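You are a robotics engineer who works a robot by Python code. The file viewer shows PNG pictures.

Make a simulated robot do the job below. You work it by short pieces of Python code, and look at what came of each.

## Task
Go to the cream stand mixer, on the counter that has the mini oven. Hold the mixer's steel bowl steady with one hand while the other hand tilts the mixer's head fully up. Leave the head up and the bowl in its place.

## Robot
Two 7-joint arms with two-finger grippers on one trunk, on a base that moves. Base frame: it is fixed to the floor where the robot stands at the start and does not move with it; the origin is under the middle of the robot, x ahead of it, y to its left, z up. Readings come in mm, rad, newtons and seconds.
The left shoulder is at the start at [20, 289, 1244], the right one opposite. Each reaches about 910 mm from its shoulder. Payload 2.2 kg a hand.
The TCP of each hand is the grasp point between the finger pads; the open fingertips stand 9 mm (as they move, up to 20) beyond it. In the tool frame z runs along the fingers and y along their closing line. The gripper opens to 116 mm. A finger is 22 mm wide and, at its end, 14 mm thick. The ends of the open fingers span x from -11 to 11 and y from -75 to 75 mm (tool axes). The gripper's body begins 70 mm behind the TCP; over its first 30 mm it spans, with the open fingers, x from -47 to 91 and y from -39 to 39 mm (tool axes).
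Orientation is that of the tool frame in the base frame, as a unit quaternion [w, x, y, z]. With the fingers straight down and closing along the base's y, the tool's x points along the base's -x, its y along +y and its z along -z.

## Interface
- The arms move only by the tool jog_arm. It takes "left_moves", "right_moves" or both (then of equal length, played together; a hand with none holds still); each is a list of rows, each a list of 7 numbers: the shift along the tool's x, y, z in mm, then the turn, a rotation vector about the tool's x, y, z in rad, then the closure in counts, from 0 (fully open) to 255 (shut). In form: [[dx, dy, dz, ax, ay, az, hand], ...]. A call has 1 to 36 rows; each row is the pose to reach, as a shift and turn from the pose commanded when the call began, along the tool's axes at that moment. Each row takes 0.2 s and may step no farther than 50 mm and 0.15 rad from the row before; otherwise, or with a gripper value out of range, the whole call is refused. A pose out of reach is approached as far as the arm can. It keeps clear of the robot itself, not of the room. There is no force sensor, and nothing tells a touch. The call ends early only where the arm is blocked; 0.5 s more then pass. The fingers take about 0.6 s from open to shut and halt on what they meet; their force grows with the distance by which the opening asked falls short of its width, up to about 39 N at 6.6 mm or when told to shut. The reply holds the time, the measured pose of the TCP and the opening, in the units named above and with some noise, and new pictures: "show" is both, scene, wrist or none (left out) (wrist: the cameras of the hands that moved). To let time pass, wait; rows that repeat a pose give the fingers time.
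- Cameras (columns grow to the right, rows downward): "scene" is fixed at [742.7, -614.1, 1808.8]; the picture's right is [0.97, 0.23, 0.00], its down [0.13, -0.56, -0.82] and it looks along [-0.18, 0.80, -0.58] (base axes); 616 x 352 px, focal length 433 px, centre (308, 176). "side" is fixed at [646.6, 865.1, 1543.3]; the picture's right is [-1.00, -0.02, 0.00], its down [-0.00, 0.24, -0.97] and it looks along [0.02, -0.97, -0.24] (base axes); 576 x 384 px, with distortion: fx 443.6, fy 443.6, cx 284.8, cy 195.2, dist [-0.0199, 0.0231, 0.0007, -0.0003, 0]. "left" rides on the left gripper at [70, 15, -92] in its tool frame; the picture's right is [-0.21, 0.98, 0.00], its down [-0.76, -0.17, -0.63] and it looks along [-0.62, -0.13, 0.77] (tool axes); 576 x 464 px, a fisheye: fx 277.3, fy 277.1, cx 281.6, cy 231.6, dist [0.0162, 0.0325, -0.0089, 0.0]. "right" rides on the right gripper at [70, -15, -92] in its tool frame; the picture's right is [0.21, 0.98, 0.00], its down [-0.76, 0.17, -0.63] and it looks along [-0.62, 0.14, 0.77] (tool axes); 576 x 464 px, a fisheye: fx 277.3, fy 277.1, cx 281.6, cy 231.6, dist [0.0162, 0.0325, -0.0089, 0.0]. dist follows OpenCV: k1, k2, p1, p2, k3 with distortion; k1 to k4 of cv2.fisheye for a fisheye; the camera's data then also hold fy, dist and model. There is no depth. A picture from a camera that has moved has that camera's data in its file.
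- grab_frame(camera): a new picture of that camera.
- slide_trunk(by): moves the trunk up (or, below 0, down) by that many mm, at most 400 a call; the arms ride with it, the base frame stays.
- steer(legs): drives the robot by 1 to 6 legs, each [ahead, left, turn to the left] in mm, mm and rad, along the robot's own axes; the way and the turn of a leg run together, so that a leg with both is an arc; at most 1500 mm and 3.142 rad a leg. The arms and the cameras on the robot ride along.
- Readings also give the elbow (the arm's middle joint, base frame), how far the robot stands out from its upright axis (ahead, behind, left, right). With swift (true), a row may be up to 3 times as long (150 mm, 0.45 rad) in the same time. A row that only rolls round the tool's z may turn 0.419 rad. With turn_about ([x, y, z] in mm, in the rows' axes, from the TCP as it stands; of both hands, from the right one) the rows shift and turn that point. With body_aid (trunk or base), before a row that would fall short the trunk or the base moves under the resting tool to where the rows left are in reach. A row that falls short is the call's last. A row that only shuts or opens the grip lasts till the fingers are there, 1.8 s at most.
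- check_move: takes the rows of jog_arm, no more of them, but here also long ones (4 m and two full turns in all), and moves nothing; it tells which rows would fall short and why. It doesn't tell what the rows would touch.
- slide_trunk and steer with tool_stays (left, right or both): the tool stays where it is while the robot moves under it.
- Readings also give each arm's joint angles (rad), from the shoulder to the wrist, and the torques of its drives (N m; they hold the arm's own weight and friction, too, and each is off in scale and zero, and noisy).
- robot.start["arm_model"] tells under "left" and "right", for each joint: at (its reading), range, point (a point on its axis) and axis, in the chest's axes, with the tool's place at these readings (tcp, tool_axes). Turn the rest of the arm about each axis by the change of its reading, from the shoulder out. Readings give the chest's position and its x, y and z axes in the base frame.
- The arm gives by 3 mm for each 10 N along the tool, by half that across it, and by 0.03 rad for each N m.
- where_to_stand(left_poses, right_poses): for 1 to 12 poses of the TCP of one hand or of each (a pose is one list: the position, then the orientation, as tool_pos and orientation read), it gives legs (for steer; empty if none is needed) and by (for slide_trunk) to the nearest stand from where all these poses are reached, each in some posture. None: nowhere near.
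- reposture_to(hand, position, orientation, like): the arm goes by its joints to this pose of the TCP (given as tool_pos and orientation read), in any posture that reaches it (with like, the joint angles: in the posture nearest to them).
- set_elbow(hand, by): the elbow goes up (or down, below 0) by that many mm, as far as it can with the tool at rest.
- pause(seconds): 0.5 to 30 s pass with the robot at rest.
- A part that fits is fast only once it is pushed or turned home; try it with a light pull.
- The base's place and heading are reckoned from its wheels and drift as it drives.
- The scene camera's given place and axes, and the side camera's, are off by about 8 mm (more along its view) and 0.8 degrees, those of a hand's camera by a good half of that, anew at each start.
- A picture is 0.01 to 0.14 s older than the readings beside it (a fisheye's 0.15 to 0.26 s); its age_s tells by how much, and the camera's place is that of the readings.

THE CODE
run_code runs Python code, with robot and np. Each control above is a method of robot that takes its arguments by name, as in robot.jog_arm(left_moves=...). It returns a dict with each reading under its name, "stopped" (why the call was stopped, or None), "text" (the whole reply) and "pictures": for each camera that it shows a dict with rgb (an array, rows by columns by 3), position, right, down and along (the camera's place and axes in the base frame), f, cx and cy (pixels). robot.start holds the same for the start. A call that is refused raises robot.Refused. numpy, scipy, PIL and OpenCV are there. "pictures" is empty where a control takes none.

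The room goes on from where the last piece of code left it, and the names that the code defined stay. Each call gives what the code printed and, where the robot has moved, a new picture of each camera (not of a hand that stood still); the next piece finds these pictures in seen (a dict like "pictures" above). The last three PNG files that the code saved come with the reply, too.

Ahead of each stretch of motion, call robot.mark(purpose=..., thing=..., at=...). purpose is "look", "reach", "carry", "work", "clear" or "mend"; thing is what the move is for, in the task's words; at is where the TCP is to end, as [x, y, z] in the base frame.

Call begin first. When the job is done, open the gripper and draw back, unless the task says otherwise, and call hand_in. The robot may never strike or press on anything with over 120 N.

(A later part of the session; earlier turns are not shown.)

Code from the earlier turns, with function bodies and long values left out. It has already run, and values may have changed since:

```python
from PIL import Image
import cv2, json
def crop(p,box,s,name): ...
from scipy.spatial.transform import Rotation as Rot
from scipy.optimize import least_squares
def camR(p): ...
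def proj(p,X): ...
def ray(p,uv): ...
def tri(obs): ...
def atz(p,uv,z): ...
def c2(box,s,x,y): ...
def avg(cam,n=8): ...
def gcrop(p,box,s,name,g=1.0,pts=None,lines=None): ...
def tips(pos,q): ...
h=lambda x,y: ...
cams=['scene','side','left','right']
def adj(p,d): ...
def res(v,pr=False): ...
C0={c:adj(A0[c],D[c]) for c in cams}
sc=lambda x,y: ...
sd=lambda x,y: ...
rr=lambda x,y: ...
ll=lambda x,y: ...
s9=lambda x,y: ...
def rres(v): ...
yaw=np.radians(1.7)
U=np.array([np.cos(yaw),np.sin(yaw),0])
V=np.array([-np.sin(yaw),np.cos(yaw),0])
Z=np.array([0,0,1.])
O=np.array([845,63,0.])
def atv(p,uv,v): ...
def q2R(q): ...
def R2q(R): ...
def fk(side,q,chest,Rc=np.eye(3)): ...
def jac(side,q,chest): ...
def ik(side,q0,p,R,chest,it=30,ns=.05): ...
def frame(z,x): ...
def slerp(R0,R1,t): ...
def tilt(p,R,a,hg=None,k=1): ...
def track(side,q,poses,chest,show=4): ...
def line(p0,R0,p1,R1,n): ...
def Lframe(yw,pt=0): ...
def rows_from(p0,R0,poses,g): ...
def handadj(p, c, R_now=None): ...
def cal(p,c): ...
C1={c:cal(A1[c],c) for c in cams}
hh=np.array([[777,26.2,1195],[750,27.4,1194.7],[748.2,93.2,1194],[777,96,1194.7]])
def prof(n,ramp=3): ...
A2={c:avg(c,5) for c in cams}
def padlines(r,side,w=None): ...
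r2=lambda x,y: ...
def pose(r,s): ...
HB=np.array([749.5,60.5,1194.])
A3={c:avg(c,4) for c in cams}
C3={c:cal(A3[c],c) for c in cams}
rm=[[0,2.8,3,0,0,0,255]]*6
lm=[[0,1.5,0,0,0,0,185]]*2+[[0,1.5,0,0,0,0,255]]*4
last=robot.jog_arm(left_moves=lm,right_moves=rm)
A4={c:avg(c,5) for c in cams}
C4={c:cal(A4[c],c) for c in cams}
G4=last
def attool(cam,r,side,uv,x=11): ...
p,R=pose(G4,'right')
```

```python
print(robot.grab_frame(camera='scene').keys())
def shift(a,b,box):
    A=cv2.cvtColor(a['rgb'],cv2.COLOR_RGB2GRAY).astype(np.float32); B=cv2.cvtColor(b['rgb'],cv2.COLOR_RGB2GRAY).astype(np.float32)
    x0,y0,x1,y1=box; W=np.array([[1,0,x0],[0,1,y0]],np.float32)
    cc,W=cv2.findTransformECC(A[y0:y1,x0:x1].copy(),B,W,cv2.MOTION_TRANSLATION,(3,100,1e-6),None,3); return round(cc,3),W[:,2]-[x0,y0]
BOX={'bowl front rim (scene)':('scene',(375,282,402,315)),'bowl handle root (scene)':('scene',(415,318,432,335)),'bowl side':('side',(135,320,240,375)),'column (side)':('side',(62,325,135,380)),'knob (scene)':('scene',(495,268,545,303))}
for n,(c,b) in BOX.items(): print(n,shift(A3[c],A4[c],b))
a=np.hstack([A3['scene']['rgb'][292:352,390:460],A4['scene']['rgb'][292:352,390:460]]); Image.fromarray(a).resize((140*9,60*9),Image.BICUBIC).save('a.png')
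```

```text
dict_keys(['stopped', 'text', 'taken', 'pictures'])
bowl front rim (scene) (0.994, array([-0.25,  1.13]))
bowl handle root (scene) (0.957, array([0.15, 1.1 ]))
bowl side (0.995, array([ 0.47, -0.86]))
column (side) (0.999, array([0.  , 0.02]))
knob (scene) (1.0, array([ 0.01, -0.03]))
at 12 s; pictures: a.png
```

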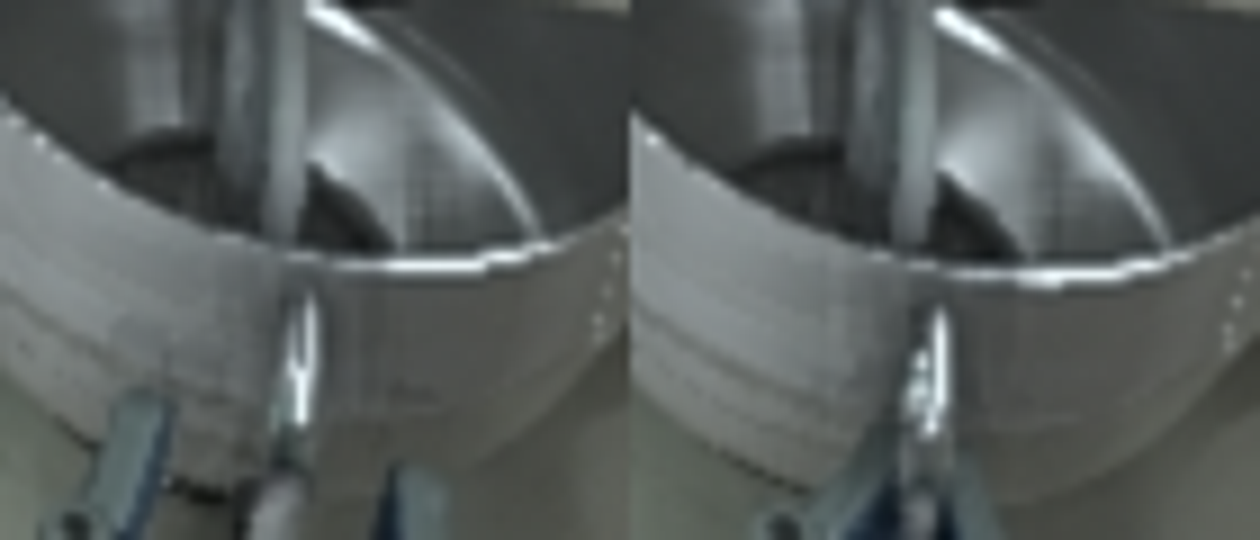

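```python
def gray(p): return cv2.cvtColor(p['rgb'],cv2.COLOR_RGB2GRAY).astype(np.float32)
from scipy.ndimage import map_coordinates, gaussian_filter
def edge_shift(pa,pb,cam,X,Xn,half=4):
    # shift of the picture across an edge, from pa to pb
    u=proj(cam,X)[0]; t=proj(cam,Xn)[0]-u; t/=np.linalg.norm(t); n=np.array([-t[1],t[0]])
    A,B=gaussian_filter(gray(pa),.6),gaussian_filter(gray(pb),.6); s=np.arange(-half,half+.01,.25)
    def pr(I,d): return np.mean([map_coordinates(I,(u+k*t+np.outer(s+d,n)).T[::-1],order=3) for k in(-2,-1,0,1,2)],0)
    a=pr(A,0); ds=np.arange(-3,3.01,.05); cs=[np.corrcoef(np.diff(a),np.diff(pr(B,d)))[0,1] for d in ds]
    return u,n,ds[int(np.argmax(cs))],max(cs)
def rimp(a): return np.array([845+99.5*np.cos(a),63+99.5*np.sin(a),1097])
def bowl_motion(Pa,Pb,verbose=False,sets=(('scene',range(150,331,15)),('side',range(20,221,15)))):
    M=[];y=[]
    for c,angs in sets:
        for a in angs:
            a=np.radians(a); X=rimp(a); u,n,d,cc=edge_shift(Pa[c],Pb[c],C0[c],X,rimp(a+.02))
            if cc<.93: continue
            piv=np.array([845,63,945.])
            dX=[np.eye(3)[0],np.eye(3)[1],np.eye(3)[2],np.cross([.01,0,0],X-piv),np.cross([0,.01,0],X-piv)]
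            M.append([(proj(C0[c],X+e)[0]-u)@n for e in dX]); y.append(d)
            if verbose: print(c,round(np.degrees(a)),round(d,2),round(cc,3))
    M=np.array(M);y=np.array(y); x=least_squares(lambda x:M@x-y,np.zeros(5),loss='soft_l1',f_scale=.1).x
    return x,len(y),np.std(M@x-y)
print(bowl_motion(A3,A4,True)); print(bowl_motion(A2,A3))
```

```text
scene 165 -0.15 0.996
scene 195 0.55 0.988
scene 210 0.5 0.988
scene 225 0.9 0.999
scene 240 1.05 1.0
scene 255 1.15 0.998
scene 270 1.2 0.998
scene 285 1.15 0.986
scene 300 1.2 0.999
scene 315 0.9 0.942
scene 330 0.45 0.996
side 20 -0.55 0.996
side 35 -0.9 0.992
side 50 -1.1 0.998
side 65 -1.1 0.996
side 80 -1.0 0.993
side 95 -0.75 0.938
side 110 -0.7 0.999
side 125 -0.65 0.999
side 140 -1.05 0.98
side 155 -0.8 0.977
side 170 -0.0 0.988
side 185 0.2 0.99
side 200 0.6 0.999
side 215 0.8 0.998
(array([-0.55, -2.79,  0.05,  0.04,  0.17]), 25, np.float64(0.1460791788548796))
(array([-0.06,  0.24, -0.06,  0.09, -0.03]), 26, np.float64(0.14021107659540458))
at 12 s; pictures: none, as the robot has not moved
```

```python
A4b={c:avg(c,4) for c in ('scene','side')}; print('creep',bowl_motion(A4,A4b))
p,R=pose(last,'right'); d=R.T@np.array([.5,2.8,0])
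robot.mark(purpose="work",thing="hold the mixer's steel bowl steady in its place",at=[850.2,-60.2,1044.8])
last=robot.jog_arm(right_moves=[[float(a) for a in d]+[0,0,0,255]]); print(last['text'])
A5={c:avg(c,5) for c in cams}; print('since grip',bowl_motion(A4,A5)); print('since start',bowl_motion(A3,A5))
print('handle in the wrist picture',shift(A4['right'],A5['right'],(285,110,328,200)),'rim',shift(A4['right'],A5['right'],(115,15,200,80)),'column',shift(A4['right'],A5['right'],(440,60,560,180)))
```

```text
creep (array([-0.05,  0.07, -0.02,  0.03,  0.03]), 27, np.float64(0.0155036987409477))
time: 12.2
left_tool_pos: [749.9, 60.7, 1197.8]
left_orientation: [0.472, 0.536, 0.529, 0.459]
left_grip_width: 1.5
left_joint angles: [2.487, -0.096, 0.693, 2.206, -2.51, -1.346, 1.096]
left_joint torques: [10.39, 4.37, 3.23, -3.44, 0.26, 0.57, -0.02]
left_elbow: [481.6, 232.0, 1516.8]
right_tool_pos: [851.4, -59.8, 1045.0]
right_orientation: [-0.438, 0.562, 0.51, 0.482]
right_grip_width: 0.2
right_joint angles: [1.707, 0.382, 0.768, 1.216, 0.799, -0.904, 0.869]
right_joint torques: [24.12, 0.42, 7.04, -2.24, 0.81, -1.12, 0.18]
right_elbow: [585.2, -405.6, 1265.4]
right joints allow a turn about the tool's z of: [2.269, -4.712]
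trunk travel left (down, up): [-387.0, 103.0]
robot x, y, heading: [220.0, -6.6, -0.01]
stands out: [672.0, 306.0, 350.0, 489.0]
chest position: [226.4, -1.9, 1242.7]
chest axes: [[1.0, -0.0012, -0.0043], [0.0012, 1.0, 0.0013], [0.0043, -0.0013, 1.0]]
since grip (array([ 0.1 ,  0.02, -0.  ,  0.01, -0.05]), 26, np.float64(0.03515564609522011))
since start (array([-0.2 , -3.14,  0.1 , -0.11,  0.  ]), 26, np.float64(0.15950189517654037))
handle in the wrist picture (0.965, array([-0.36,  4.37])) rim (0.985, array([-4.52,  1.97])) column (0.997, array([1.31, 1.38]))
at 12 s; pictures: scene, right, side
```

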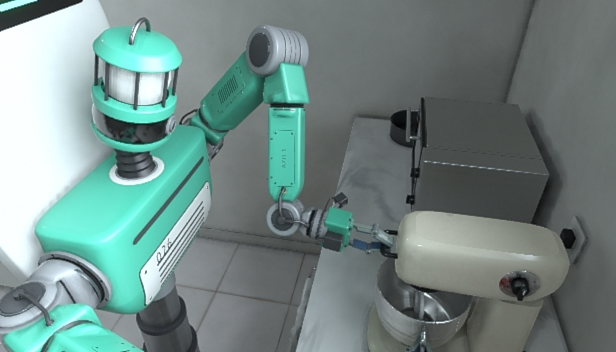

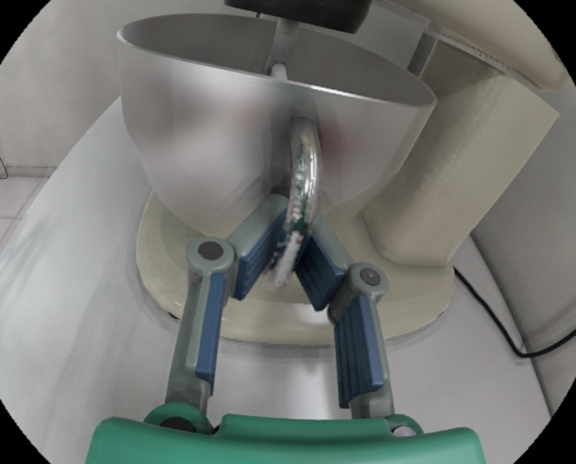

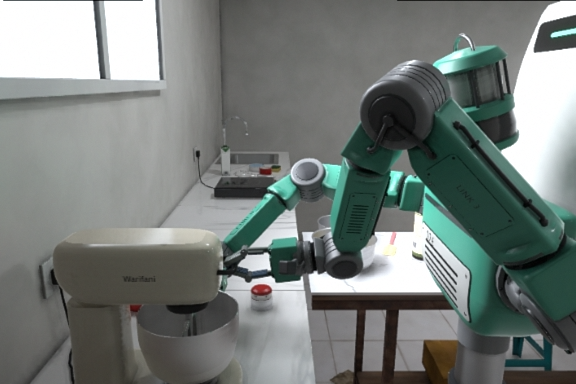

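```python
def rectify(p,u0=2.5,s=8,yr=(-90,-10),zr=(1120,990)):
    ys=np.arange(yr[0],yr[1],1/s); zs=np.arange(zr[0],zr[1],-1/s); Y,Zz=np.meshgrid(ys,zs)
    X=np.c_[(845+u0-(Y-63)*np.tan(yaw)*.7).ravel(),Y.ravel(),Zz.ravel()]; uv=proj(p,X).astype(np.float32)
    im=cv2.remap(p['rgb'],uv[:,0].reshape(Y.shape),uv[:,1].reshape(Y.shape),cv2.INTER_CUBIC).astype(float)
    lo,hi=np.percentile(im,[1,99.7]); im=np.clip((im-lo)/(hi-lo)*255,0,255).astype(np.uint8)
    for y in range(yr[0],yr[1],10): cv2.line(im,(int((y-yr[0])*s),0),(int((y-yr[0])*s),15),(255,0,0)); cv2.putText(im,str(y),(int((y-yr[0])*s),28),0,.45,(255,0,0))
    for z in range(zr[0],zr[1],-10): cv2.line(im,(0,int((zr[0]-z)*s)),(15,int((zr[0]-z)*s)),(255,0,0)); cv2.putText(im,str(z),(18,int((zr[0]-z)*s)+4),0,.45,(255,0,0))
    return im
Image.fromarray(np.hstack([rectify(C0['right'],s=6),rectify(C0['left'],s=6),rectify(C1['right'],s=6)])).save('a.png')
C5={c:cal(A5[c],c) for c in cams}
gcrop(C5['right'],(220,70,380,310),5,'b.png',.8)
```

```text
at 12 s; pictures: a.png, b.png
```

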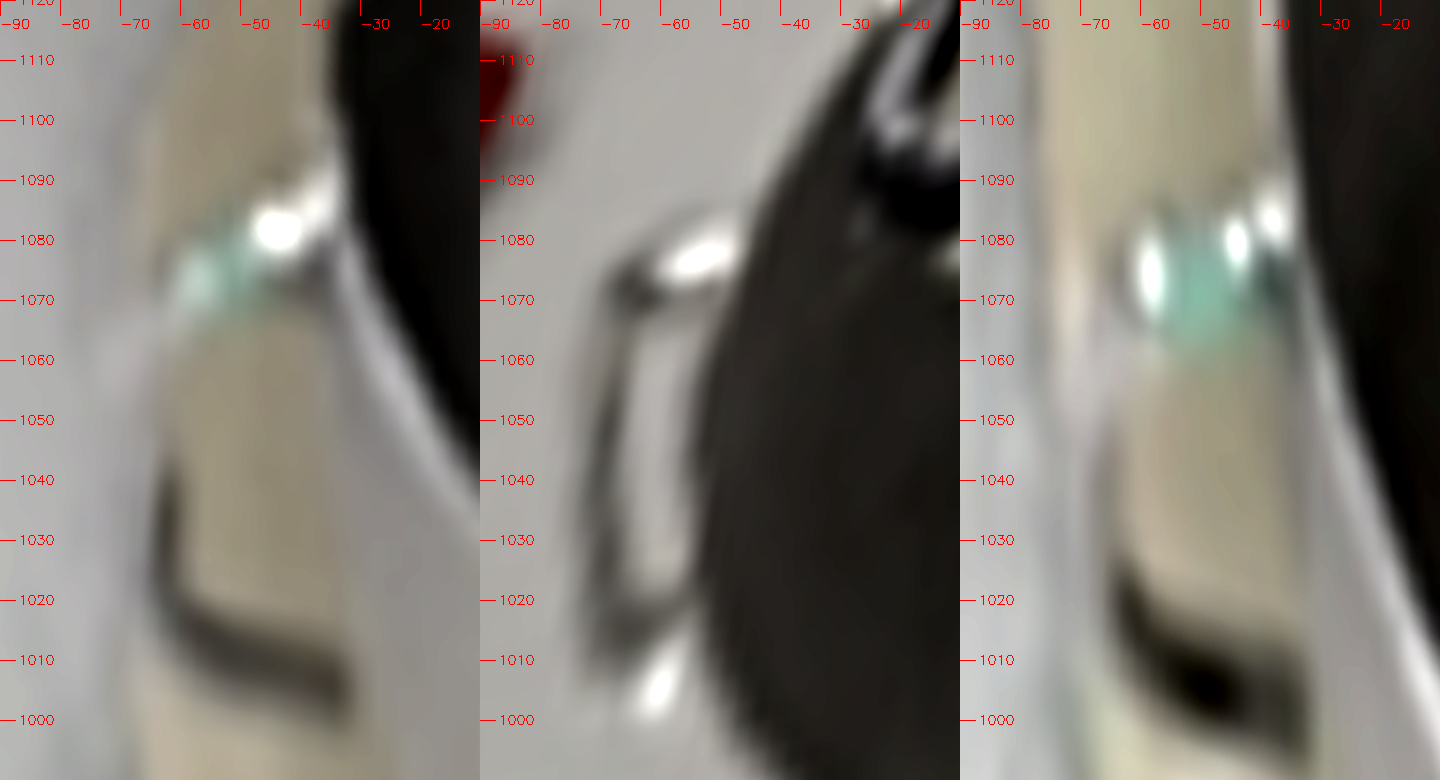

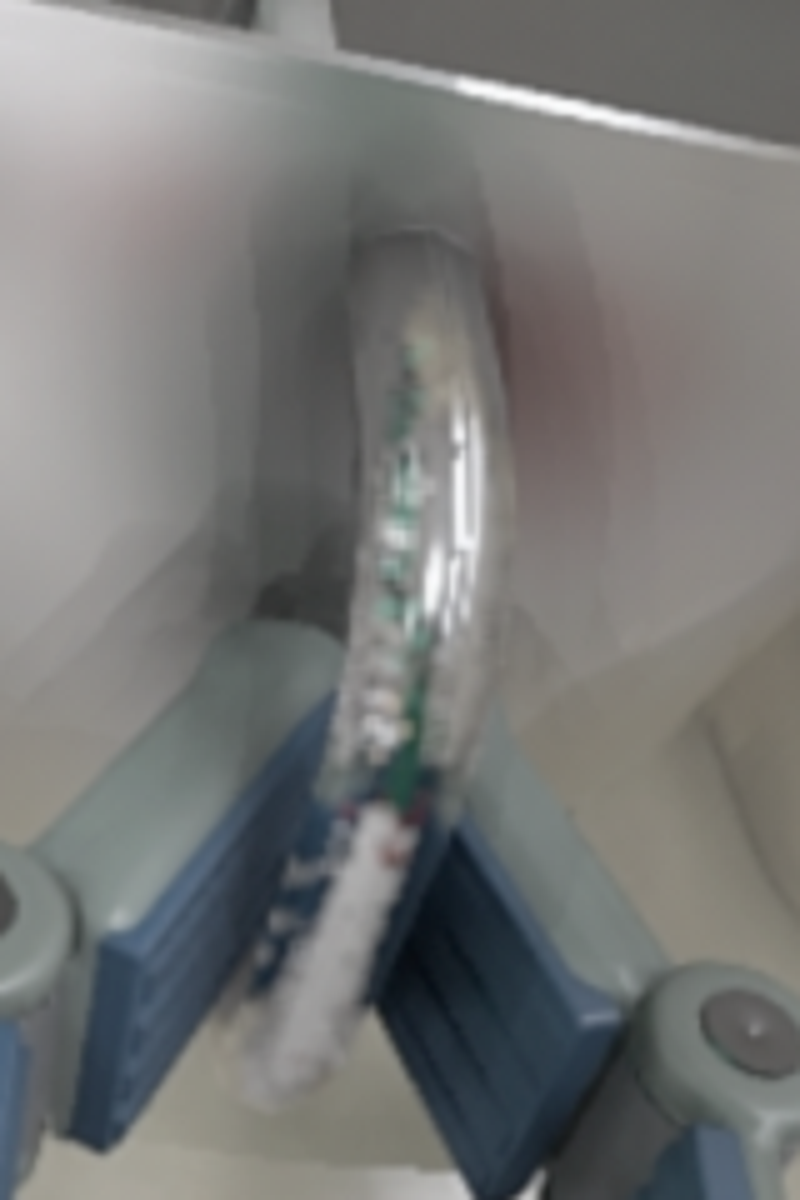

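```python
p,R=pose(last,'right')
for uv in [(418,250),(430,400),(435,550),(415,700),(345,930)]:
    o_,d_=ray(C5['right'],c2((220,70),5,*uv)); print(uv,[(o_+d_*(y-o_[1])/d_[1]).round(1) for y in(-38,-46,-54,-62,-70)])
for n,uv in [('Lbase',(128,935)),('Rbase',(580,1015))]: print(n,attool(C5['right'],last,'right',c2((220,70),5,*uv)))
print(R)
```

```text
(418, 250) [array([ 850.5,  -38. , 1087.7]), array([ 848.6,  -46. , 1091.2]), array([ 846.7,  -54. , 1094.7]), array([ 844.8,  -62. , 1098.2]), array([ 842.9,  -70. , 1101.7])]
(430, 400) [array([ 854.8,  -38. , 1075.2]), array([ 852.6,  -46. , 1079.7]), array([ 850.3,  -54. , 1084.3]), array([ 848. ,  -62. , 1088.9]), array([ 845.8,  -70. , 1093.4])]
(435, 550) [array([ 859.3,  -38. , 1060.7]), array([ 856.7,  -46. , 1066.5]), array([ 854. ,  -54. , 1072.3]), array([ 851.4,  -62. , 1078.1]), array([ 848.7,  -70. , 1083.9])]
(415, 700) [array([ 862.4,  -38. , 1043. ]), array([ 859.5,  -46. , 1050.3]), array([ 856.6,  -54. , 1057.6]), array([ 853.7,  -62. , 1064.9]), array([ 850.8,  -70. , 1072.2])]
(345, 930) [array([ 864.4,  -38. , 1006.6]), array([ 861.3,  -46. , 1017. ]), array([ 858.2,  -54. , 1027.4]), array([ 855.2,  -62. , 1037.8]), array([ 852.1,  -70. , 1048.2])]
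Lbase [ 11.   -14.56 -24.32]
Rbase [ 11.    14.98 -24.92]
[[ 0.02  1.    0.09]
 [ 0.15 -0.1   0.98]
 [ 0.99 -0.   -0.15]]
at 12 s; pictures: none, as the robot has not moved
```

```python
tgt=np.array([849.4,-71.6,1083.5])
robot.mark(purpose="mend",thing="firm grip on the handle of the mixer's steel bowl",at=[float(a) for a in tgt])
last=robot.jog_arm(right_moves=[[0,0,0,0,0,0,195]]); print(last['right_grip_width'],last['stopped'])
if last['right_grip_width']>18:
    p,R=pose(last,'right')
    rm=rows_from(p,R,[(p+(tgt-p)*t,R) for t in (.3,.75,1)],195)+rows_from(p,R,[(tgt,R)]*3,255)
    last=robot.jog_arm(right_moves=rm); print(last['text'])
    A6={c:avg(c,5) for c in cams}; C6={c:cal(A6[c],c) for c in cams}; print('since start',bowl_motion(A3,A6))
    gcrop(C6['right'],(180,110,400,340),5,'a.png',.75)
```

```text
25.3 None
time: 14.9
left_tool_pos: [750.2, 60.7, 1197.8]
left_orientation: [0.472, 0.536, 0.529, 0.459]
left_grip_width: 1.2
left_joint angles: [2.487, -0.096, 0.693, 2.206, -2.51, -1.346, 1.096]
left_joint torques: [10.77, 3.94, 3.31, -3.69, 0.27, 0.39, -0.09]
left_elbow: [481.6, 232.0, 1516.8]
right_tool_pos: [850.8, -72.2, 1082.5]
right_orientation: [-0.438, 0.562, 0.509, 0.482]
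right_grip_width: 9.5
right_joint angles: [1.791, 0.421, 0.754, 1.276, 0.791, -0.902, 0.916]
right_joint torques: [24.41, 0.13, 7.12, -2.37, 0.92, -1.1, 0.19]
right_elbow: [575.2, -417.4, 1295.7]
right joints allow a turn about the tool's z of: [2.269, -4.887]
trunk travel left (down, up): [-387.0, 103.0]
robot x, y, heading: [220.0, -6.6, -0.01]
stands out: [671.0, 306.0, 349.0, 503.0]
chest position: [226.5, -2.1, 1242.7]
chest axes: [[1.0, -0.0011, -0.0043], [0.0011, 1.0, 0.0015], [0.0043, -0.0015, 1.0]]
since start (array([-0.95, -3.11, -0.09,  0.11,  0.62]), 25, np.float64(0.18168132995115996))
at 15 s; pictures: scene, right, side, a.png
```

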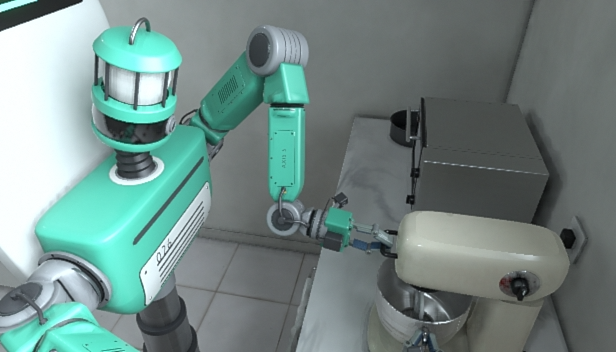

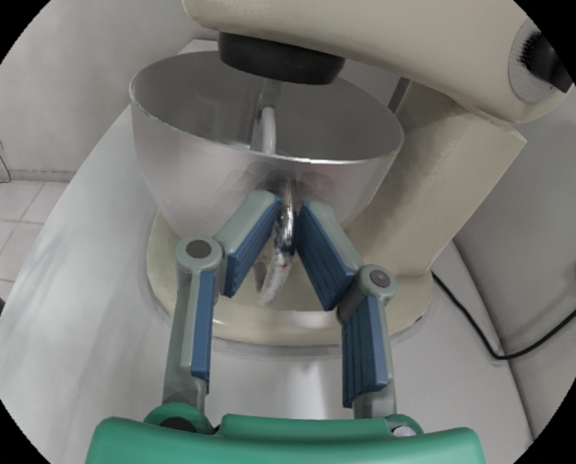

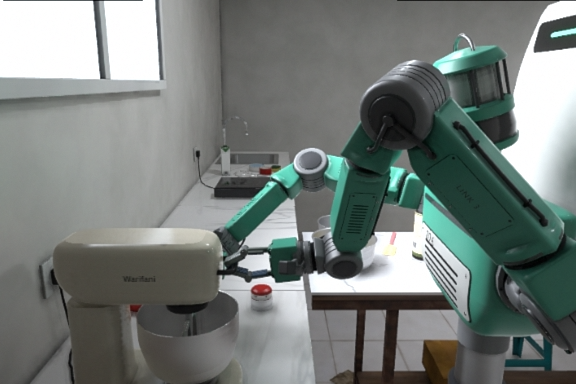

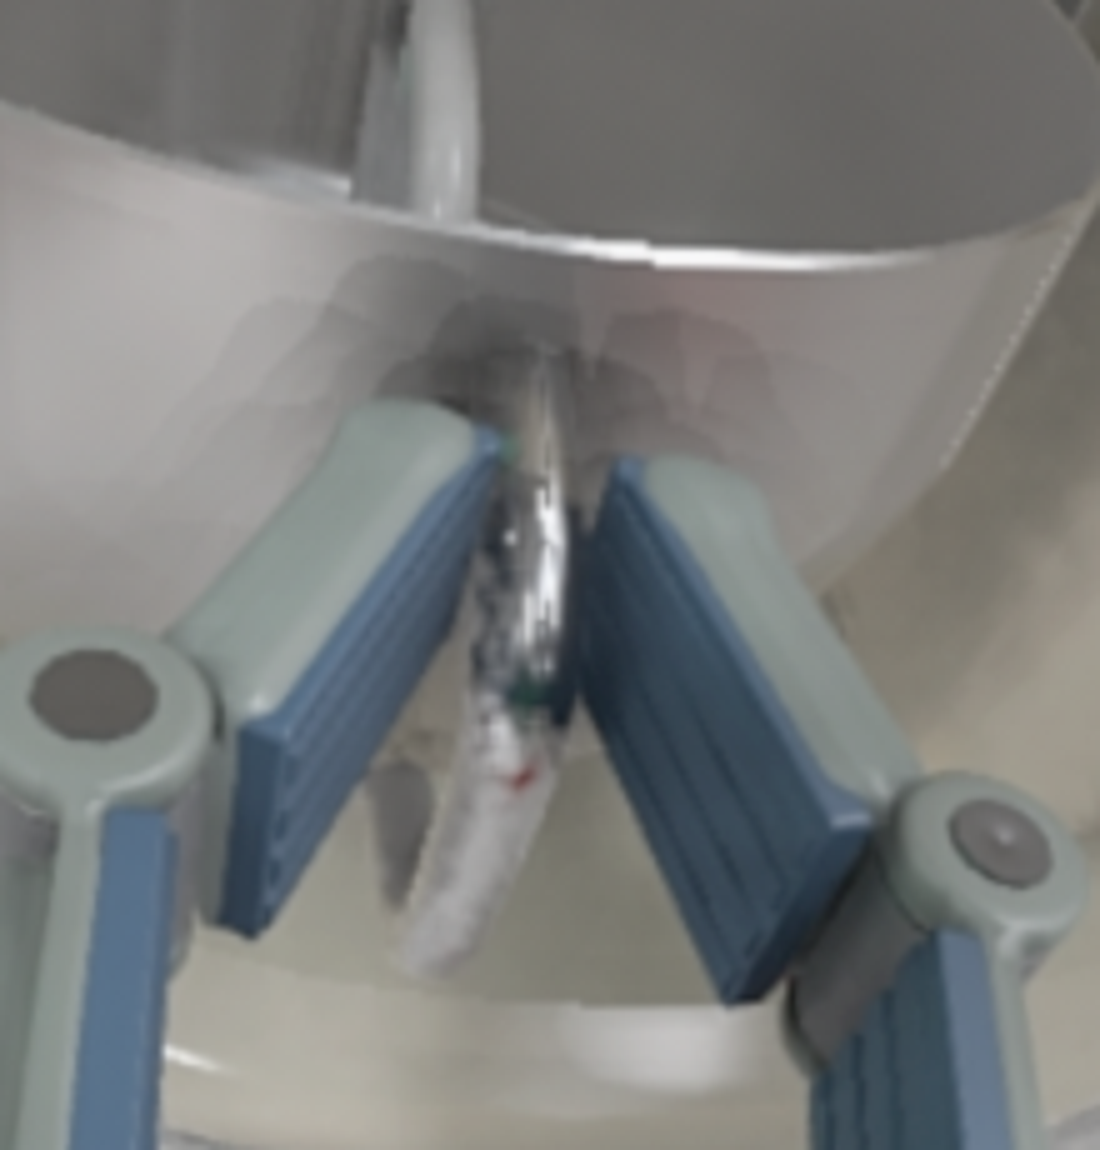

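```python
HG=O+170*U+1168*Z
pL0,RL0=pose(last,'left'); p,R=pose(last,'right'); d=R.T@np.array([.3,2.6,0])
LOG=[(0,last)]
angs=[0,1.5,4.5,7.5,10.3,12]
lm=rows_from(pL0,RL0,[tilt(pL0,RL0,np.radians(a),k=.75) for a in angs],255)
rm=[[float(a) for a in d]+[0,0,0,255]]*len(lm)
robot.mark(purpose="work",thing="tilt the mixer's head up while holding the steel bowl",at=[float(a) for a in tilt(pL0,RL0,np.radians(55))[0]])
last=robot.jog_arm(left_moves=lm,right_moves=rm); print(last['text']); LOG.append((12,last))
print('aim',tilt(pL0,RL0,np.radians(12))[0])
A7={c:avg(c,6) for c in cams}; C7={c:cal(A7[c],c) for c in cams}; print('bowl since start',bowl_motion(A3,A7)); print('column',shift(A3['side'],A7['side'],(62,325,135,380)))
gcrop(C7['side'],(30,150,330,384),4,'a.png',.7)
gcrop(C7['scene'],(340,160,600,352),4,'b.png',1)
```

```text
time: 16.5
left_tool_pos: [764.1, 60.8, 1248.7]
left_orientation: [0.426, 0.573, 0.565, 0.413]
left_grip_width: 1.0
left_joint angles: [2.637, 0.021, 0.742, 2.138, -2.297, -1.035, 0.85]
left_joint torques: [17.23, 7.16, 5.86, -11.57, -0.81, -3.41, 0.29]
left_elbow: [436.1, 272.5, 1553.3]
right_tool_pos: [851.2, -69.9, 1082.2]
right_orientation: [-0.44, 0.56, 0.51, 0.481]
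right_grip_width: 9.3
right_joint angles: [1.794, 0.417, 0.756, 1.283, 0.791, -0.897, 0.913]
right_joint torques: [23.2, 0.1, 6.92, -2.36, 0.74, -0.49, 0.16]
right_elbow: [575.4, -415.8, 1297.0]
left joints allow a turn about the tool's z of: [1.396, -3.142]
right joints allow a turn about the tool's z of: [2.269, -4.887]
trunk travel left (down, up): [-387.0, 103.0]
robot x, y, heading: [220.1, -6.7, -0.01]
stands out: [672.0, 306.0, 357.0, 504.0]
chest position: [228.4, -3.4, 1242.3]
chest axes: [[1.0, -0.0012, -0.0066], [0.0012, 1.0, 0.0026], [0.0066, -0.0026, 1.0]]
aim [ 762.18   61.06 1252.21]
bowl since start (array([-0.25, -1.14, -0.12,  0.06,  0.34]), 23, np.float64(0.20288971995245436))
column (0.987, array([-0.03, -0.  ]))
at 17 s; pictures: scene, left, side, a.png, b.png
```

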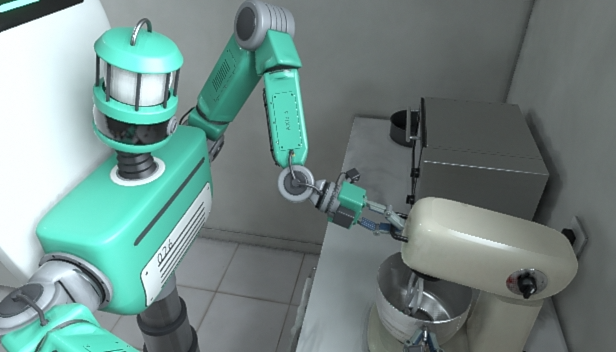

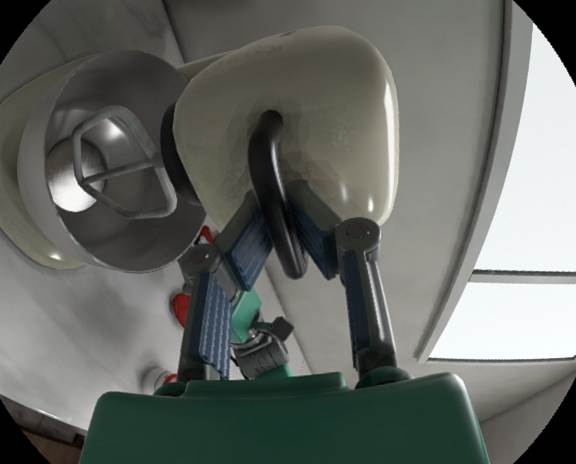

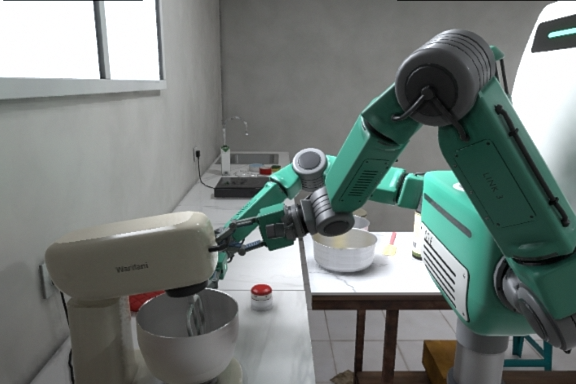

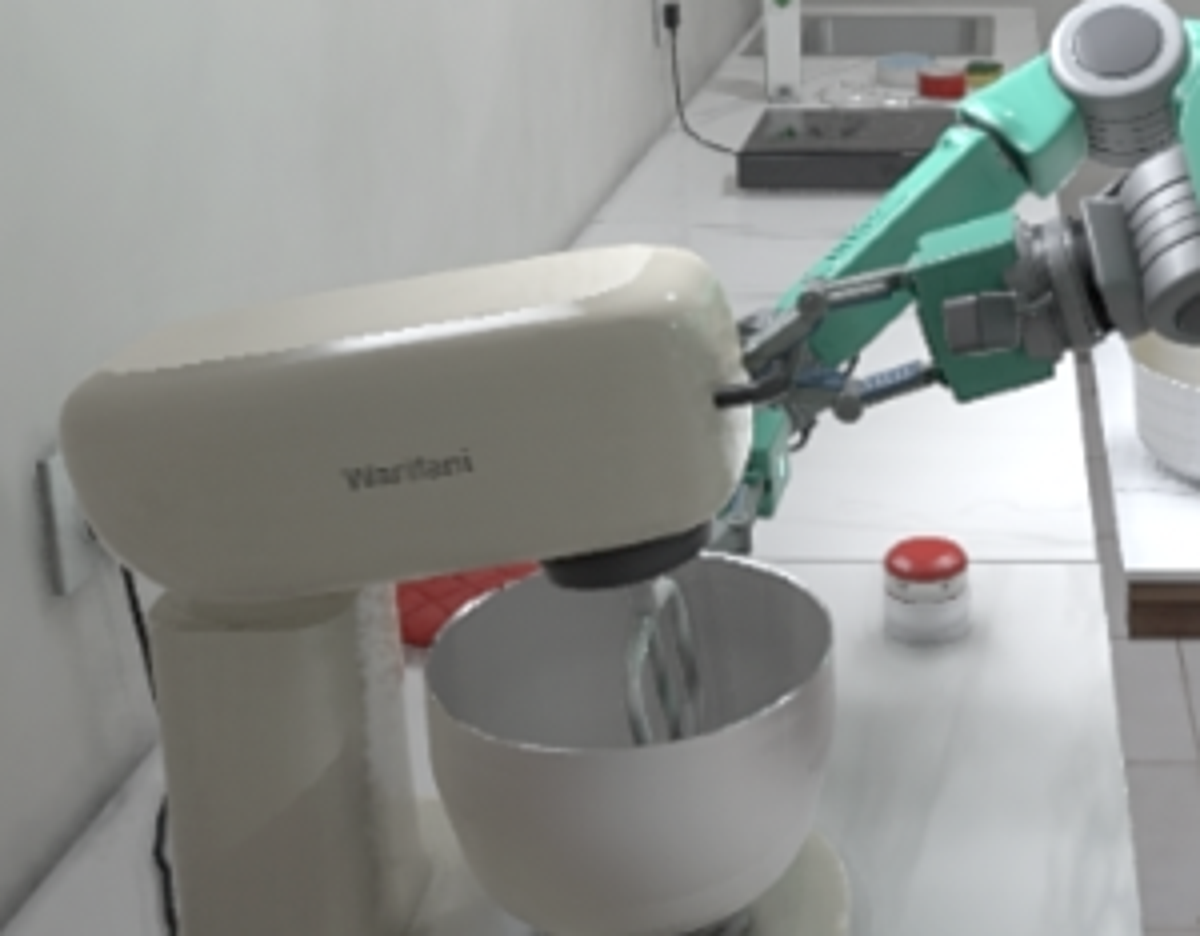

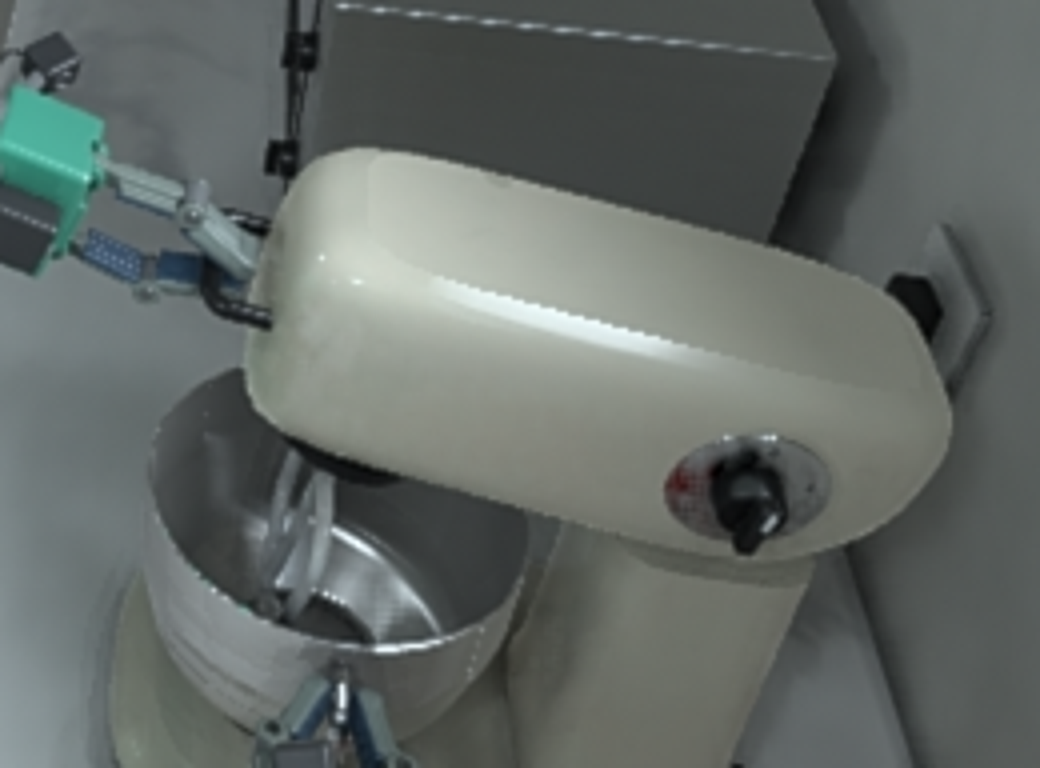

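```python
def W(u,v,z): return O+u*U+v*V+z*Z
sd7=lambda x,y:(C7['side'],c2((30,150),4,x,y)); sc7=lambda x,y:(C7['scene'],c2((340,160),4,x,y))
feat=[(atv(*sd(372,299),58),sd7(345,480)),(atv(*sd(501,301),58),sd7(471,460)),(atv(*sd(750,274),35),sd7(716,400)),
      (atv(*sc(230,297),-35),sc7(270,319)),(atv(*sc(719,407),-58),sc7(747,487)),(atv(*sc(440,131),45),sc7(501,180))]
def hres(v):
    hg=W(v[0],0,v[1]); return np.concatenate([proj(p,tilt(W(*X),np.eye(3),v[2],hg)[0])[0]-uv for X,(p,uv) in feat])
o=least_squares(hres,[170,1168,.2]); print(o.x,np.degrees(o.x[2]),hres(o.x))
def patch(cam,v,ur,zr,hg,a,s=1.0):
    uu,zz=np.meshgrid(np.arange(*ur,s),np.arange(*zr,s)); X=O+np.outer(uu.ravel(),U)+v*V+np.outer(zz.ravel(),Z)
    X=hg+(X-hg)@Rot.from_rotvec(V*a).as_matrix().T; uv=proj(cam,X)
    g=map_coordinates(gaussian_filter(gray(cam),.5),uv.T[::-1],order=1).reshape(uu.shape); g=g-gaussian_filter(g,6); return (g/g.std()).ravel()
PT=[('side',58,(45,115),(1165,1200)),('scene',-58,(118,190),(1200,1235)),('side',35,(-82,-58),(1183,1207)),('scene',-35,(-82,-58),(1183,1207))]
print([f[0] for f in feat])
def pres(v,C,fix=None):
    if fix is not None: v=np.r_[fix,v]
    hg=W(v[0],0,v[1]); return np.concatenate([patch(C[c],vv,ur,zr,hg,v[2]/100)-patch(C0[c],vv,ur,zr,hg,0) for c,vv,ur,zr in PT])
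o2=least_squares(pres,[o.x[0],o.x[1],o.x[2]*100],args=(C7,),diff_step=None,x_scale=[5,5,1],loss='soft_l1'); print(o2.x,np.degrees(o2.x[2]/100),np.std(o2.fun))
```

```text
[ 207.6  1136.39    0.17] 9.858208361460067 [-0.03  0.13  0.12  0.5   0.3  -0.46  0.53  0.16  0.35 -0.06 -0.5  -0.24]
[array([ 103.8 ,   58.  , 1191.23]), array([  44.99,   58.  , 1190.39]), array([ -65.93,   35.  , 1193.76]), array([ -68.26,  -35.  , 1195.67]), array([ 155.84,  -58.  , 1193.75]), array([  26.32,   45.  , 1252.94])]
[ 211.31 1136.44   16.94] 9.706929567972393 0.6352039
at 17 s; pictures: none, as the robot has not moved
```

```python
HG=W(210,0,1136.4)
def head_angle(C,a0):
    best=min(np.arange(a0-3,a0+3,.1),key=lambda a:np.mean(np.minimum(pres([np.radians(a)*100],C,fix=[(HG-O)@U,HG[2]])**2,4))); return round(float(best),1)
def force(r,a):
    p,R,P,Ax=fk('left',r['left_joint angles'],np.array(r['chest position']),np.array(r['chest axes']).T)
    t=np.cross(V,p-HG); t/=np.linalg.norm(t); Jt=np.cross(Ax,p-P)@t/1000
    g=1.42*np.cross(Ax,R[:,2])@Z
    tau=np.array(r['left_joint torques']); return float((tau[4:6]-g[4:6])@Jt[4:6]/(Jt[4:6]@Jt[4:6]))
print('force at grip',force(LOG[0][1],0),'now',force(last,10))
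p1,R1=pose(last,'left'); a_now=9.8
KF=.66
plan=lambda a: tilt(p1,R1,np.radians(a-a_now),HG,KF)
print(robot.check_move(left_moves=rows_from(p1,R1,[plan(a) for a in range(12,67,2)],255))['text'])
cmd=(p1,R1)
def go(angs):
    global cmd,last
    ps=[plan(a) for a in angs]; last=robot.jog_arm(left_moves=rows_from(*cmd,ps,255)); cmd=ps[-1]; LOG.append((angs[-1],last))
    p,R=pose(last,'left'); rad=(p-HG)-V*((p-HG)@V); rad/=np.linalg.norm(rad); t=np.cross(V,rad); e=p-cmd[0]
    print('aim %.1f F %.1f lag t %.1f r %.1f v %.1f w %.1f wR %.1f'%(angs[-1],force(last,0),e@t,e@rad,e@V,last['left_grip_width'],last['right_grip_width']),last['left_joint torques'],last['right_tool_pos'],last['stopped'])
    return force(last,0),e@t
go(list(a_now+(35-a_now)*prof(10,2.5)))
A8={c:avg(c,5) for c in ('scene','side')}; C8={c:cal(A8[c],c) for c in A8}
print('head',head_angle(C8,35),'bowl',bowl_motion(A7,A8),'column',shift(A3['side'],A8['side'],(62,325,135,380)))
gcrop(C8['side'],(10,100,330,384),3,'a.png',.7)
```

```text
force at grip -9.078795215098669 now 9.971963727101517
left hand would fall short: row 25, 26, 27, 28 (row 25: the arm is stretched; short by 5.0 mm and 0.0 rad; no clear posture reaches the last pose from here; it does with the base 200.0 mm ahead and 0.0 to the left; with body_aid the robot looks for a place from which the rows are in reach)
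aim 35.0 F 3.4 lag t -3.6 r -0.7 v -0.4 w 0.1 wR 9.3 [20.26, 7.04, 6.0, -19.81, -1.34, -0.14, 0.19] [851.0, -69.6, 1082.2] None
head 35.1 bowl (array([ 0.16, -0.12,  0.04, -0.18, -0.1 ]), 25, np.float64(0.08900241145873819)) column (0.97, array([-0.01,  0.29]))
at 19 s; pictures: scene, left, side, a.png
```

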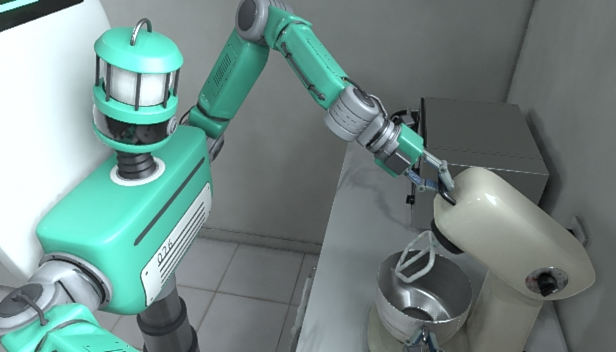

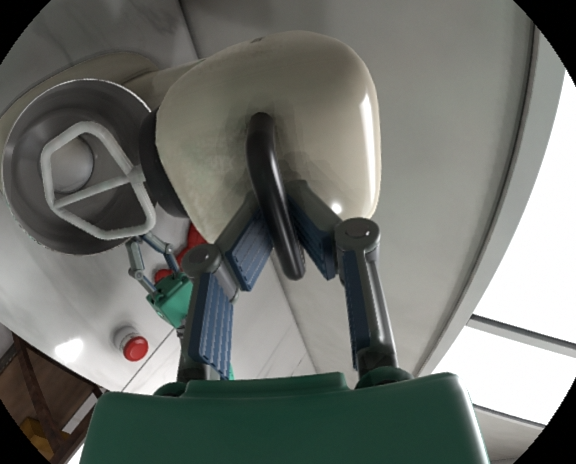

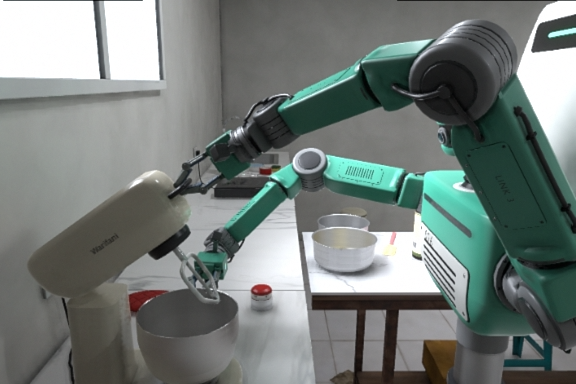

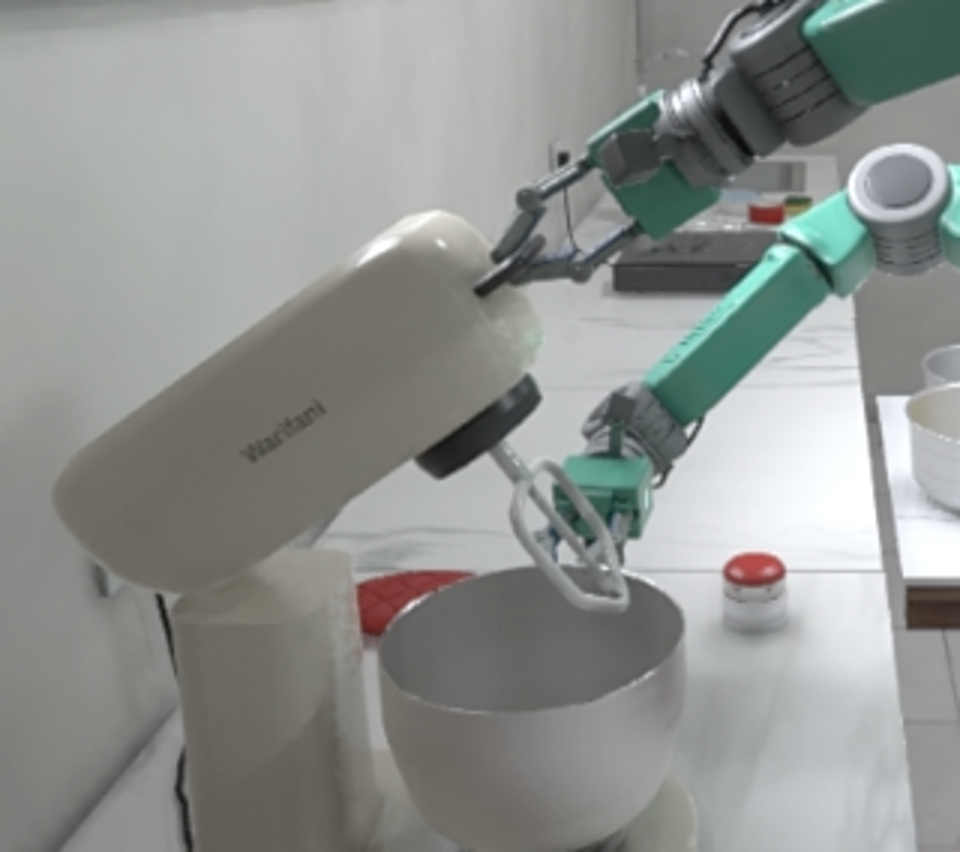

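```python
a=35.; F0,l0=3.4,-3.6; ha0=35.1
while a<57:
    a+=2.2
    F,l=go([a])
    Cn={c:cal(avg(c,1),c) for c in ('scene','side')}; ha=head_angle(Cn,ha0+1.5); print('    head',ha)
    if last['stopped'] or F-F0>10 or F>22 or l-l0<-3.5 or ha-ha0<1.3: break
    F0,l0,ha0=F,l,ha
print(last['text'])
A9={c:avg(c,5) for c in ('scene','side')}; C9={c:cal(A9[c],c) for c in A9}
print('head',head_angle(C9,ha),'bowl',bowl_motion(A7,A9),'column',shift(A8['side'],A9['side'],(62,325,135,380)))
gcrop(C9['side'],(0,80,330,384),3,'a.png',.7)
```

```text
aim 37.2 F 4.1 lag t -3.5 r 0.1 v -0.8 w 0.1 wR 9.3 [20.33, 6.43, 7.14, -19.46, -1.35, 0.57, 0.27] [851.1, -69.6, 1082.2] None
    head 37.6
aim 39.4 F 3.5 lag t -1.9 r -0.5 v -1.0 w 0.1 wR 9.3 [21.64, 6.63, 8.61, -19.06, -1.22, 0.74, 0.17] [851.2, -69.6, 1082.2] None
    head 39.9
aim 41.6 F 5.8 lag t -2.1 r 0.8 v -0.1 w 0.1 wR 9.3 [22.37, 6.63, 8.91, -19.13, -1.39, 1.31, 0.2] [851.2, -69.6, 1082.2] None
    head 42.3
aim 43.8 F 6.2 lag t -2.9 r -0.1 v 0.2 w 0.1 wR 9.3 [22.66, 6.56, 8.67, -19.2, -1.34, 1.54, 0.25] [851.1, -69.5, 1082.2] None
    head 44.6
aim 46.0 F 5.5 lag t -3.7 r 0.2 v -2.2 w 0.1 wR 9.3 [23.07, 6.89, 8.73, -19.38, -1.27, 1.47, 0.24] [851.2, -69.6, 1082.1] None
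    head 46.7
aim 48.2 F 3.1 lag t -1.0 r -0.4 v -0.4 w 0.1 wR 9.3 [23.59, 5.96, 9.02, -16.94, -0.88, 1.27, 0.27] [851.4, -69.7, 1082.1] None
    head 49.4
aim 50.4 F 17.9 lag t -7.2 r -0.5 v 0.2 w 0.1 wR 9.3 [25.82, 8.95, 7.56, -23.2, -2.29, 3.77, 0.17] [850.8, -69.4, 1082.2] None
    head 50.6
time: 23.1
left_tool_pos: [901.1, 65.1, 1407.0]
left_orientation: [0.284, 0.653, 0.651, 0.263]
left_grip_width: 0.1
left_joint angles: [2.452, 0.068, 0.927, 1.094, -1.141, -1.035, -0.681]
left_joint torques: [25.82, 8.95, 7.56, -23.2, -2.29, 3.77, 0.17]
left_elbow: [486.9, 288.1, 1510.2]
right_tool_pos: [850.8, -69.4, 1082.2]
right_orientation: [-0.439, 0.562, 0.509, 0.483]
right_grip_width: 9.3
right_joint angles: [1.794, 0.421, 0.757, 1.288, 0.794, -0.892, 0.909]
right_joint torques: [22.6, -0.04, 7.04, -1.84, 0.73, -0.96, 0.12]
right_elbow: [576.8, -418.6, 1295.4]
left joints allow a turn about the tool's z of: [2.269, -4.189]
trunk travel left (down, up): [-387.0, 103.0]
robot x, y, heading: [220.0, -6.6, -0.01]
stands out: [703.0, 305.0, 369.0, 504.0]
chest position: [227.5, -2.9, 1242.9]
chest axes: [[1.0, -0.0009, -0.0065], [0.0009, 1.0, 0.0022], [0.0065, -0.0022, 1.0]]
head 50.6 bowl (array([-0.09,  0.26,  0.1 , -0.03,  0.1 ]), 25, np.float64(0.1722182745362365)) column (0.999, array([-0.01,  0.13]))
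at 23 s; pictures: scene, left, side, a.png
```

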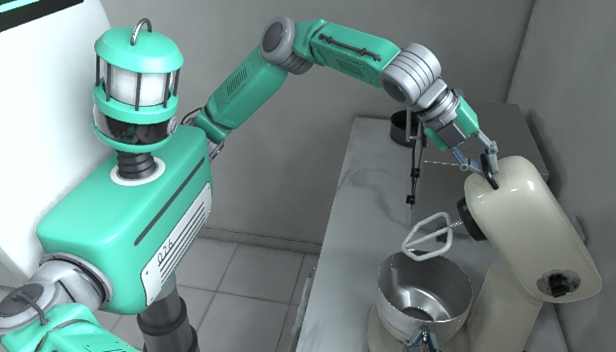

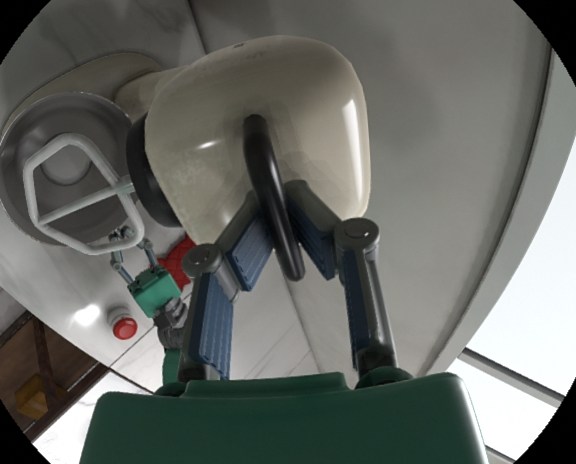

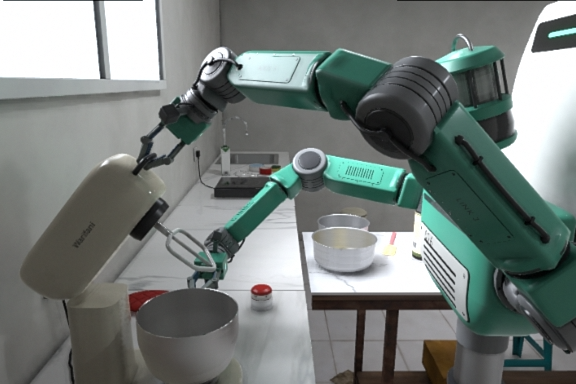

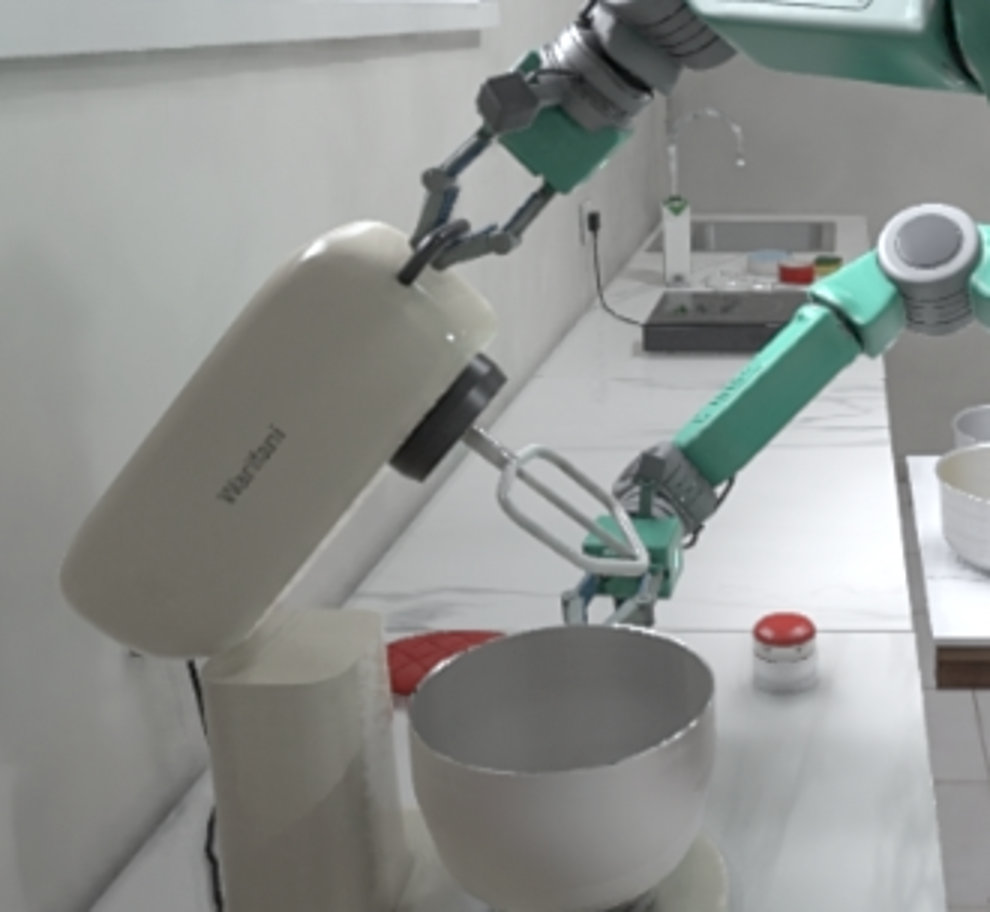

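```python
A9['right']=avg('right',5); A9['left']=avg('left',4)
for n,b in [('base front edge',(140,230,180,320)),('base rear',(400,262,450,330)),('column',(440,150,520,240)),('counter/cable',(470,320,560,375)),('floor corner',(2,150,80,200))]:
    print(n,shift(A7['right'],A9['right'],b))
print('scene base',shift(A7['scene'],A9['scene'],(362,305,382,350)),'scene column',shift(A7['scene'],A9['scene'],(505,318,545,350)))
print('side base',shift(A7['side'],A9['side'],(222,358,248,382)),'side col rear',shift(A7['side'],A9['side'],(64,312,80,345)))
gcrop(C9['scene'],(380,130,616,352),4,'a.png',.8)
```

```text
base front edge (0.996, array([-0.1 ,  0.41]))
base rear (0.999, array([0.18, 0.09]))
column (0.962, array([0.69, 0.2 ]))
counter/cable (0.999, array([ 0.15, -0.1 ]))
floor corner (0.996, array([-0.3 ,  0.29]))
scene base (0.991, array([ 0.07, -0.23])) scene column (0.996, array([ 0.27, -0.62]))
side base (0.998, array([-0.08,  0.08])) side col rear (0.996, array([0.04, 0.07]))
at 23 s; pictures: a.png
```

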